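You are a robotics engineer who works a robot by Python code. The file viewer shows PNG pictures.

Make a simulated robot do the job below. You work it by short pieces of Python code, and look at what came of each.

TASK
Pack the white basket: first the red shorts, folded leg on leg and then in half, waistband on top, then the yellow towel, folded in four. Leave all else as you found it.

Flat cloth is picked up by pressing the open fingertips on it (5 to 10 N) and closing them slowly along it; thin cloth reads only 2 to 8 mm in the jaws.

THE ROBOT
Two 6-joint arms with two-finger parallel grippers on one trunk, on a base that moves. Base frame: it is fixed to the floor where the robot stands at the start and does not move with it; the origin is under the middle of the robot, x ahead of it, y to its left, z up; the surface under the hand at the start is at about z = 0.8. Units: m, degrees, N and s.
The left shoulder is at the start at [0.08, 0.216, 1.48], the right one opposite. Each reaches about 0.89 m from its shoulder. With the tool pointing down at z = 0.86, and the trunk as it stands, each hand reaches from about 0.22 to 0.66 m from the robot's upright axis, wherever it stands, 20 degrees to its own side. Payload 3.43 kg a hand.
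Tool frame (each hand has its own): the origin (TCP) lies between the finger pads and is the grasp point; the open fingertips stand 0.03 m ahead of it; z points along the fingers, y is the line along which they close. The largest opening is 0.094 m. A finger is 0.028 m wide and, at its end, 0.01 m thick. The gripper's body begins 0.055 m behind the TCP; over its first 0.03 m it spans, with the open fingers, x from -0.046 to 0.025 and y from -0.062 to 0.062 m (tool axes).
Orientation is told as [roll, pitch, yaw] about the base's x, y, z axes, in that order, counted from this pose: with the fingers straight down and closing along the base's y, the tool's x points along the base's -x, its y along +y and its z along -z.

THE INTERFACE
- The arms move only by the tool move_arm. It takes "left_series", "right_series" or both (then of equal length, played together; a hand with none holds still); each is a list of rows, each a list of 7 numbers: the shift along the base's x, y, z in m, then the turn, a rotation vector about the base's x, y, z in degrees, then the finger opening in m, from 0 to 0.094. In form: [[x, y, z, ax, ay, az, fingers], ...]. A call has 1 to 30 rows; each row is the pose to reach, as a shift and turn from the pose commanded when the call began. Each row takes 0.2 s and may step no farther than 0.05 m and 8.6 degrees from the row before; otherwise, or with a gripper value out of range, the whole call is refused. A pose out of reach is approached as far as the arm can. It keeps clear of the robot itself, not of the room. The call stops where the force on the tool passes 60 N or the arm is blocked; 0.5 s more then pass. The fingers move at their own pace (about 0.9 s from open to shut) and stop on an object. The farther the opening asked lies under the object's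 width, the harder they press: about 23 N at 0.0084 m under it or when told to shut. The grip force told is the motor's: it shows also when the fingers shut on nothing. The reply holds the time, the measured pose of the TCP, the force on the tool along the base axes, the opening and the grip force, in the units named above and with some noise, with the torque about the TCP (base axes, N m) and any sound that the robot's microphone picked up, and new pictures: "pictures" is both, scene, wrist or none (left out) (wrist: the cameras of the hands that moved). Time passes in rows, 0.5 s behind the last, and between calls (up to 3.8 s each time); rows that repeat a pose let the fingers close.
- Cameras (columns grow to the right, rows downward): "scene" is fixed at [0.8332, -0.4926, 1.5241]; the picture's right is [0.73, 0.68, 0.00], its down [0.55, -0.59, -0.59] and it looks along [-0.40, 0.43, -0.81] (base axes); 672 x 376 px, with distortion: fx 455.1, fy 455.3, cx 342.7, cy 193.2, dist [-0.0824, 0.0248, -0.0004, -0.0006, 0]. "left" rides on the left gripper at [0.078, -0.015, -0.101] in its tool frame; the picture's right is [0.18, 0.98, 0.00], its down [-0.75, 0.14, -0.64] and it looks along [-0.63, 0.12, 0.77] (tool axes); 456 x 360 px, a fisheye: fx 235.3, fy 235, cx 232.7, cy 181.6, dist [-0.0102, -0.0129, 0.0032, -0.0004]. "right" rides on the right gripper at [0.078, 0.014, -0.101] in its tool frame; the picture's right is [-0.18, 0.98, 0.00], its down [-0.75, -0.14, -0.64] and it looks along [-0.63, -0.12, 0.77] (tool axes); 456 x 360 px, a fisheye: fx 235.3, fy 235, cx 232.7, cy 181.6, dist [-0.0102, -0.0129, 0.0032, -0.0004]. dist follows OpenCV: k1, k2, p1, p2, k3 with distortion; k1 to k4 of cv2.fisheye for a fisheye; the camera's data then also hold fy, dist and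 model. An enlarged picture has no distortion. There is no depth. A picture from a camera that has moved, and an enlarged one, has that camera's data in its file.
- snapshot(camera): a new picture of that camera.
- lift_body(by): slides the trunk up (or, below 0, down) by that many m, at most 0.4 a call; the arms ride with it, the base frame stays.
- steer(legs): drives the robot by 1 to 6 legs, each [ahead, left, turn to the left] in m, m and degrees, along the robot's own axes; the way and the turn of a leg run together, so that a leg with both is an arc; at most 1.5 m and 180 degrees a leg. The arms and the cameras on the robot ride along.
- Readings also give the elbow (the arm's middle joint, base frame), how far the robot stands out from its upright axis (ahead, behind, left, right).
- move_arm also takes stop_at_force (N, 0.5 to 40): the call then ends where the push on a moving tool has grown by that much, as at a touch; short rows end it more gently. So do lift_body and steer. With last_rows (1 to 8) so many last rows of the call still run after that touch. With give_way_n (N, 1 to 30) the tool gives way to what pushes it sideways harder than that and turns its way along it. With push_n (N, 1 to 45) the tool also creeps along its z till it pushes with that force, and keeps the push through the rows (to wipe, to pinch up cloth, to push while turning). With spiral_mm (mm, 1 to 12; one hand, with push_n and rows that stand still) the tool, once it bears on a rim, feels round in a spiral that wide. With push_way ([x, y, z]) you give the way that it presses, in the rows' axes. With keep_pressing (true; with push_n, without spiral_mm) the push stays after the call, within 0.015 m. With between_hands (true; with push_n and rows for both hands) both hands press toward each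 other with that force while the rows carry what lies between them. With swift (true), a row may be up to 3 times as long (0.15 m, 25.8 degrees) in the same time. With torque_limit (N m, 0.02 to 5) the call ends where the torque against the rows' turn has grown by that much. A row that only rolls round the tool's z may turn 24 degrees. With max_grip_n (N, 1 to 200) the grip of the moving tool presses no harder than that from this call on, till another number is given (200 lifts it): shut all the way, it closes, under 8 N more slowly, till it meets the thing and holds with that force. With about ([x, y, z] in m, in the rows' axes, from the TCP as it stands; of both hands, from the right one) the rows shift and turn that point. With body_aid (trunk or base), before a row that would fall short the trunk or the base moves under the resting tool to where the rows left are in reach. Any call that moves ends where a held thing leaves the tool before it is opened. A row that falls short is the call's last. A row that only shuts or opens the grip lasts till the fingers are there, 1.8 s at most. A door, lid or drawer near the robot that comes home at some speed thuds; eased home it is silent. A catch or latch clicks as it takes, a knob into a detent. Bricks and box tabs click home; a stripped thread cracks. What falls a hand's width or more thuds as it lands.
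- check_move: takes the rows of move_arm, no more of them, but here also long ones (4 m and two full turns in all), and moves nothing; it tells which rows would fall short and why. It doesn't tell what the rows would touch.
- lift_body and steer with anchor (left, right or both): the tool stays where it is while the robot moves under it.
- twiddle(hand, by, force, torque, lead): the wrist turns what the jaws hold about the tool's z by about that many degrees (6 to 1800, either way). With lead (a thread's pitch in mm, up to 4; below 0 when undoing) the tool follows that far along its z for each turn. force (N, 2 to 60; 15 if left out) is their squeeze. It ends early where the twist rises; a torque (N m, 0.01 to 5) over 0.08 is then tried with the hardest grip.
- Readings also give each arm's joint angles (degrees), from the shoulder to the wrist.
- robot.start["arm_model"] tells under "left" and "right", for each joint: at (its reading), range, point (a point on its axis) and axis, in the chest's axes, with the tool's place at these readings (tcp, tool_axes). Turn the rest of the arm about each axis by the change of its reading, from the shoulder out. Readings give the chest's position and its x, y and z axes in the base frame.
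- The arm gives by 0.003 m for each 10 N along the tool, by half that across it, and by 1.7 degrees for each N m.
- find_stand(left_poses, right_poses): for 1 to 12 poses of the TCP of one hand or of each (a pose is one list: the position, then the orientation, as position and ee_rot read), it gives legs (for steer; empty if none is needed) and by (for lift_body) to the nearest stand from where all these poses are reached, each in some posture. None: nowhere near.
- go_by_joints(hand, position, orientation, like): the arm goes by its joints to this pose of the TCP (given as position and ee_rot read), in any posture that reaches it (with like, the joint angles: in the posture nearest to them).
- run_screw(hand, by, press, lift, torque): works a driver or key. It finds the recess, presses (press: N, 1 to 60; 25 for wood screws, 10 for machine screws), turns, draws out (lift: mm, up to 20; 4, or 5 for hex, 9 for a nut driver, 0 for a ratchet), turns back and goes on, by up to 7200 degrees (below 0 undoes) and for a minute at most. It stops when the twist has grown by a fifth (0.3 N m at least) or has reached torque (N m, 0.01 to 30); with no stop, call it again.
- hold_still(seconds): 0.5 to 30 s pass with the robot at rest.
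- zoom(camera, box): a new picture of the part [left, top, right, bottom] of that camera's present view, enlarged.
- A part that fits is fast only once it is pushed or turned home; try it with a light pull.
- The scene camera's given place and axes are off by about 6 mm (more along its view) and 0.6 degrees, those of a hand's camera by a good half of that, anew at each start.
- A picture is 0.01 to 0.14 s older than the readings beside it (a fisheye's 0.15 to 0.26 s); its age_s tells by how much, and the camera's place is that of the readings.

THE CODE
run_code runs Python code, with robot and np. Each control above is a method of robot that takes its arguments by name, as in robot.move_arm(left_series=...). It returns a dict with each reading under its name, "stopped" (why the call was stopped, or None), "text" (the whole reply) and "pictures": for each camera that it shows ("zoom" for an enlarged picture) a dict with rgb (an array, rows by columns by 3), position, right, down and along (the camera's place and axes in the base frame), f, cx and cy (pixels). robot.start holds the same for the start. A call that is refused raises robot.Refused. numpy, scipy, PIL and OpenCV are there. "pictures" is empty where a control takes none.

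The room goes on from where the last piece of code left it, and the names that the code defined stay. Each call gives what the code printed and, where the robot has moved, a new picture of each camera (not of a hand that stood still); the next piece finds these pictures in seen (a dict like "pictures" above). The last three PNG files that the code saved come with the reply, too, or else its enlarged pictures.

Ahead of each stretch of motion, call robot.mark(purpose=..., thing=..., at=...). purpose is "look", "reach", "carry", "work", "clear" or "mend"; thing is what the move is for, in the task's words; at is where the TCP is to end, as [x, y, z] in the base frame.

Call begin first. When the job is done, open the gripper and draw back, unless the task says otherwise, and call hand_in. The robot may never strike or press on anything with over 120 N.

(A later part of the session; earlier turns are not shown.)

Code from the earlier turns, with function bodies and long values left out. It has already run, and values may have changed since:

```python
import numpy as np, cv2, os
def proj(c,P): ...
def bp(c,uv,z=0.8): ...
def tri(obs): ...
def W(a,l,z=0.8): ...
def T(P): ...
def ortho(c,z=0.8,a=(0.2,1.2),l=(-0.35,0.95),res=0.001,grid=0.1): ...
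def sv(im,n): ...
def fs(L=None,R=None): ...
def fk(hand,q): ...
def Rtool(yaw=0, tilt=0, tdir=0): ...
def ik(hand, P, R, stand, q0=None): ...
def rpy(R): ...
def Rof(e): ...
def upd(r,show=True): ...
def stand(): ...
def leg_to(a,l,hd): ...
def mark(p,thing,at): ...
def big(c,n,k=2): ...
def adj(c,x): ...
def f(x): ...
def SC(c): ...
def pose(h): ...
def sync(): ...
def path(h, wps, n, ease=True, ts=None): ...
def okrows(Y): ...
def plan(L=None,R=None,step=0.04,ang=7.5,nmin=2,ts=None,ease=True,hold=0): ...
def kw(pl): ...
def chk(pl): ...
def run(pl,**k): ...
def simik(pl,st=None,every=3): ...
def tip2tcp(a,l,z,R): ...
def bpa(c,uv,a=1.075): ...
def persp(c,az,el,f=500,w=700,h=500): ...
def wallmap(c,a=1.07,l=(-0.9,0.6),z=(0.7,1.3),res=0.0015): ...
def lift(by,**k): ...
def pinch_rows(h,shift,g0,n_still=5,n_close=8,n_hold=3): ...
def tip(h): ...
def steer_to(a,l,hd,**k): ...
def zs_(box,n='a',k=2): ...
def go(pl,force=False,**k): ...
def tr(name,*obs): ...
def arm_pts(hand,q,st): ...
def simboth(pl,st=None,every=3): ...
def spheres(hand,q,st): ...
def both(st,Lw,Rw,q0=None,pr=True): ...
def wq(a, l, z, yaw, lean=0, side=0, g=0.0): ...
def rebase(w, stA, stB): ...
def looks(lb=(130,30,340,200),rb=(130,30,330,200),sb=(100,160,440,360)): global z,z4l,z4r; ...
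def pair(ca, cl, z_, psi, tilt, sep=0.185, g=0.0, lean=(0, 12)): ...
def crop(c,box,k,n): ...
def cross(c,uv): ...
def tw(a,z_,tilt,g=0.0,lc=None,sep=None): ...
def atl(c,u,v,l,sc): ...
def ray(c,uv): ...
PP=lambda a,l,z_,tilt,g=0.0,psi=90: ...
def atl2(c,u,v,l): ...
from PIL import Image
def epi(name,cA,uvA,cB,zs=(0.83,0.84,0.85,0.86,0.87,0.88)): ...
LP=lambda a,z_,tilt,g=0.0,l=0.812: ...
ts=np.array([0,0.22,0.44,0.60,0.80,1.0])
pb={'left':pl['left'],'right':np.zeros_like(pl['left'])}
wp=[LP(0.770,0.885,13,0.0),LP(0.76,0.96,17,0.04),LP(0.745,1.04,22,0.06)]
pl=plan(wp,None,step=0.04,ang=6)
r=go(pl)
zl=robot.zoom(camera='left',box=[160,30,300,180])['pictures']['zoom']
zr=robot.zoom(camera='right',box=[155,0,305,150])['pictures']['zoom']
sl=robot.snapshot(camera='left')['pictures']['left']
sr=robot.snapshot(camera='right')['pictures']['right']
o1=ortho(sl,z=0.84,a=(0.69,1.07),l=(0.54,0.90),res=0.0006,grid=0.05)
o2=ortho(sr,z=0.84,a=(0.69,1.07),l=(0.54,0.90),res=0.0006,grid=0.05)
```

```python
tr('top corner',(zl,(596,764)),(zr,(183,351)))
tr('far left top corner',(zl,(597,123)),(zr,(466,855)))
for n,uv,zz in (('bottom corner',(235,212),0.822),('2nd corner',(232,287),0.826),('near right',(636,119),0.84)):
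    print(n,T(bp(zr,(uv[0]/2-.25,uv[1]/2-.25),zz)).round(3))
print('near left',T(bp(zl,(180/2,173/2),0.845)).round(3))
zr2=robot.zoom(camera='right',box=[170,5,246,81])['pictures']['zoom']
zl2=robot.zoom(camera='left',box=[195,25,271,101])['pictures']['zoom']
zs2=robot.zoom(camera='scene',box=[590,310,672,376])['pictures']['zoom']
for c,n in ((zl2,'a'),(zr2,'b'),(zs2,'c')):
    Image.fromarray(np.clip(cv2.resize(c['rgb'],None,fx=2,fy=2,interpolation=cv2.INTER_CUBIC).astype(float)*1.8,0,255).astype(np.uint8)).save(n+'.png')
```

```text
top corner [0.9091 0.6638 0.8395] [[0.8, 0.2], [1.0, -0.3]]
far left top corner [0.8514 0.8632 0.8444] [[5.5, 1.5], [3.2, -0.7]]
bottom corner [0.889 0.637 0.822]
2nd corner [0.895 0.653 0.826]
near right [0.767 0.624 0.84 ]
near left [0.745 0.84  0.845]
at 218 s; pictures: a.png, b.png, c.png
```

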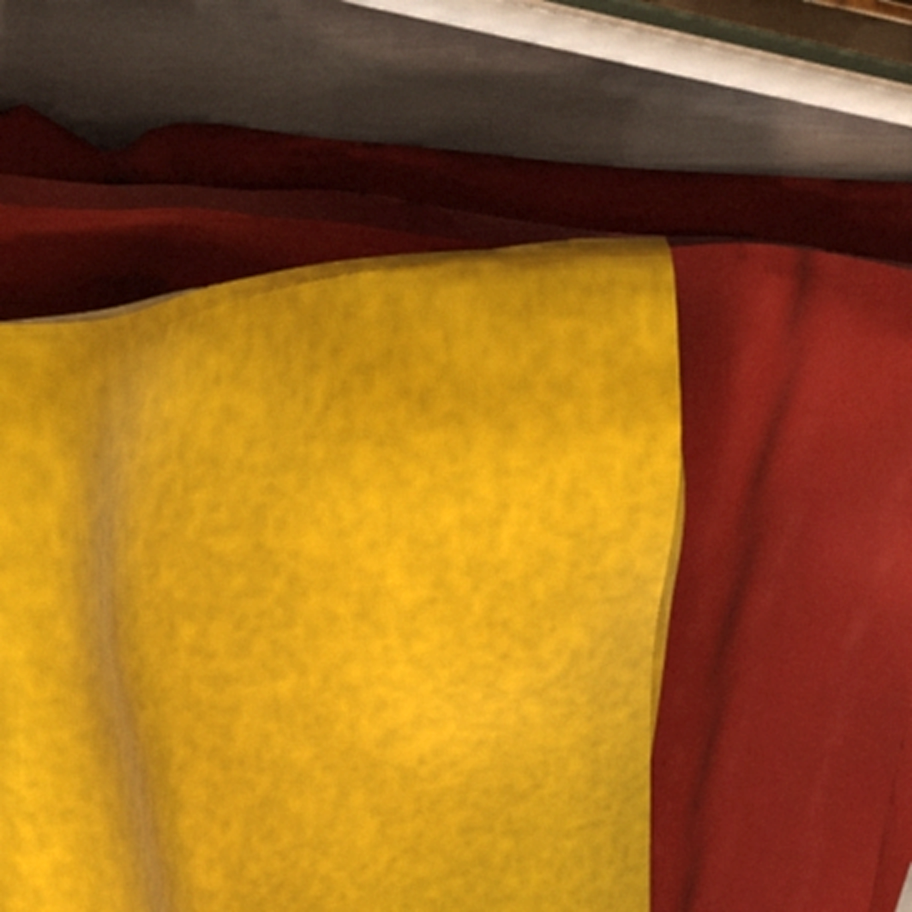

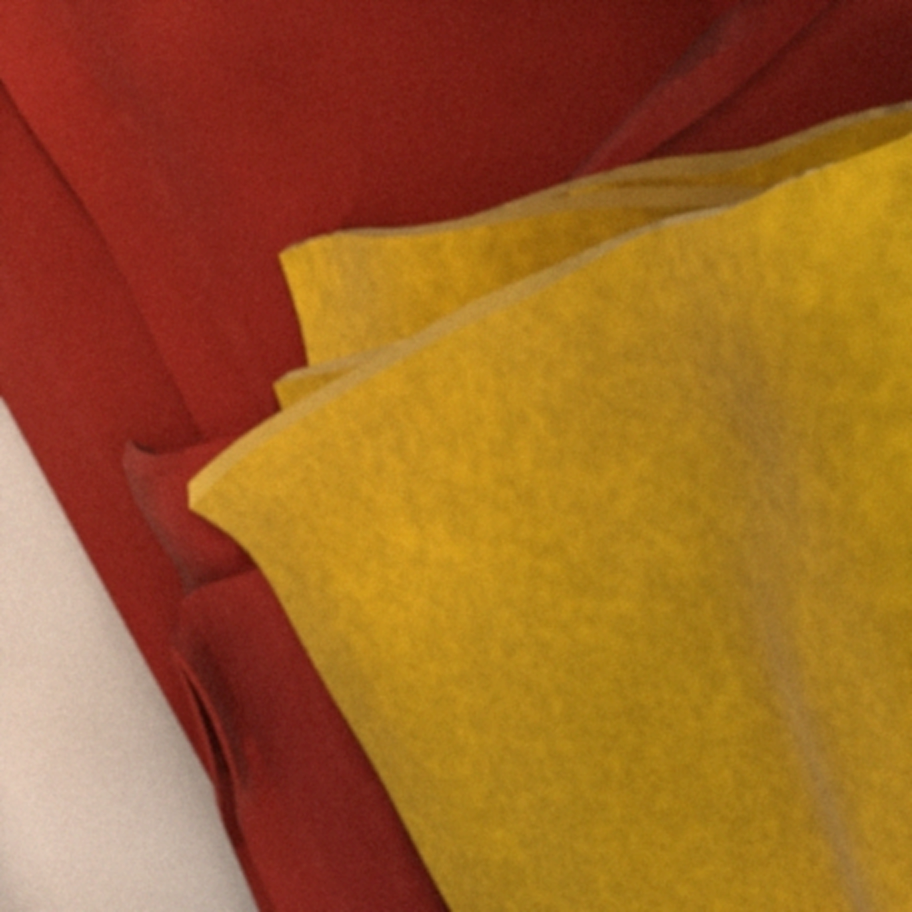

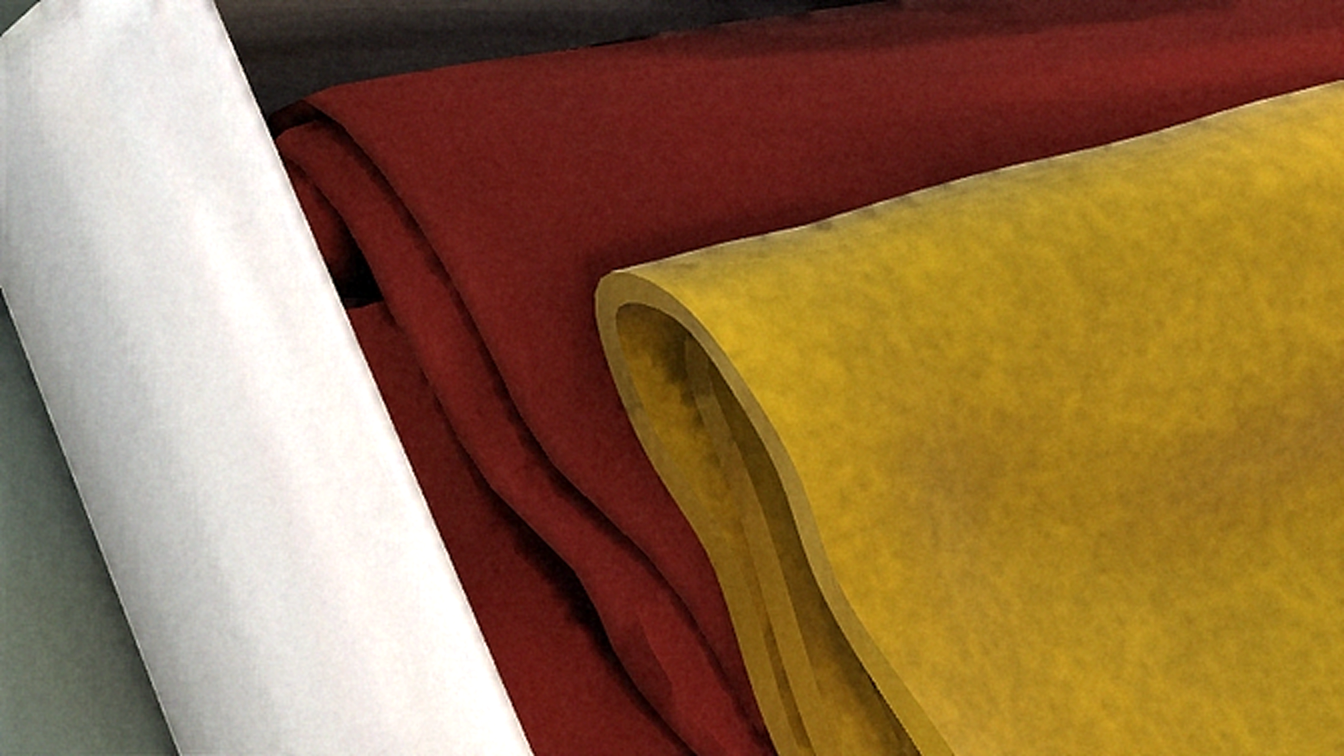

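```python
s0=robot.start['pictures']['scene']['rgb']; s1=robot.snapshot(camera='scene')['pictures']['scene']['rgb']
Image.fromarray(cv2.resize(np.vstack([s0,s1]),None,fx=1.5,fy=1.5,interpolation=cv2.INTER_CUBIC)).save('cmp.png')
print(tip('left'),tip('right'))
```

```text
[0.7446847  0.81278581 1.04010418] [0.74486481 0.66323903 1.03967217]
at 218 s; pictures: cmp.png
```

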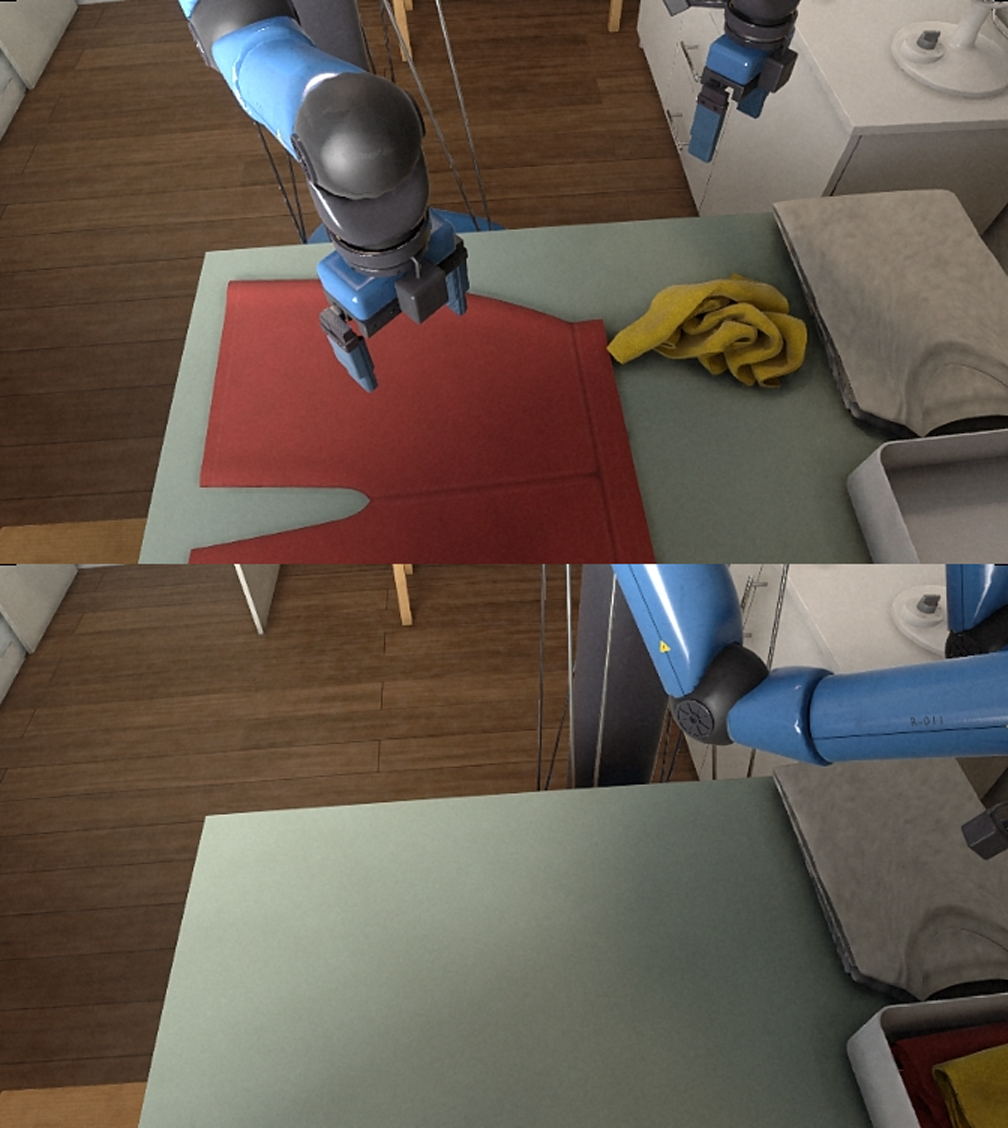

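Request:
hand_in()

```text
Handed in.
```

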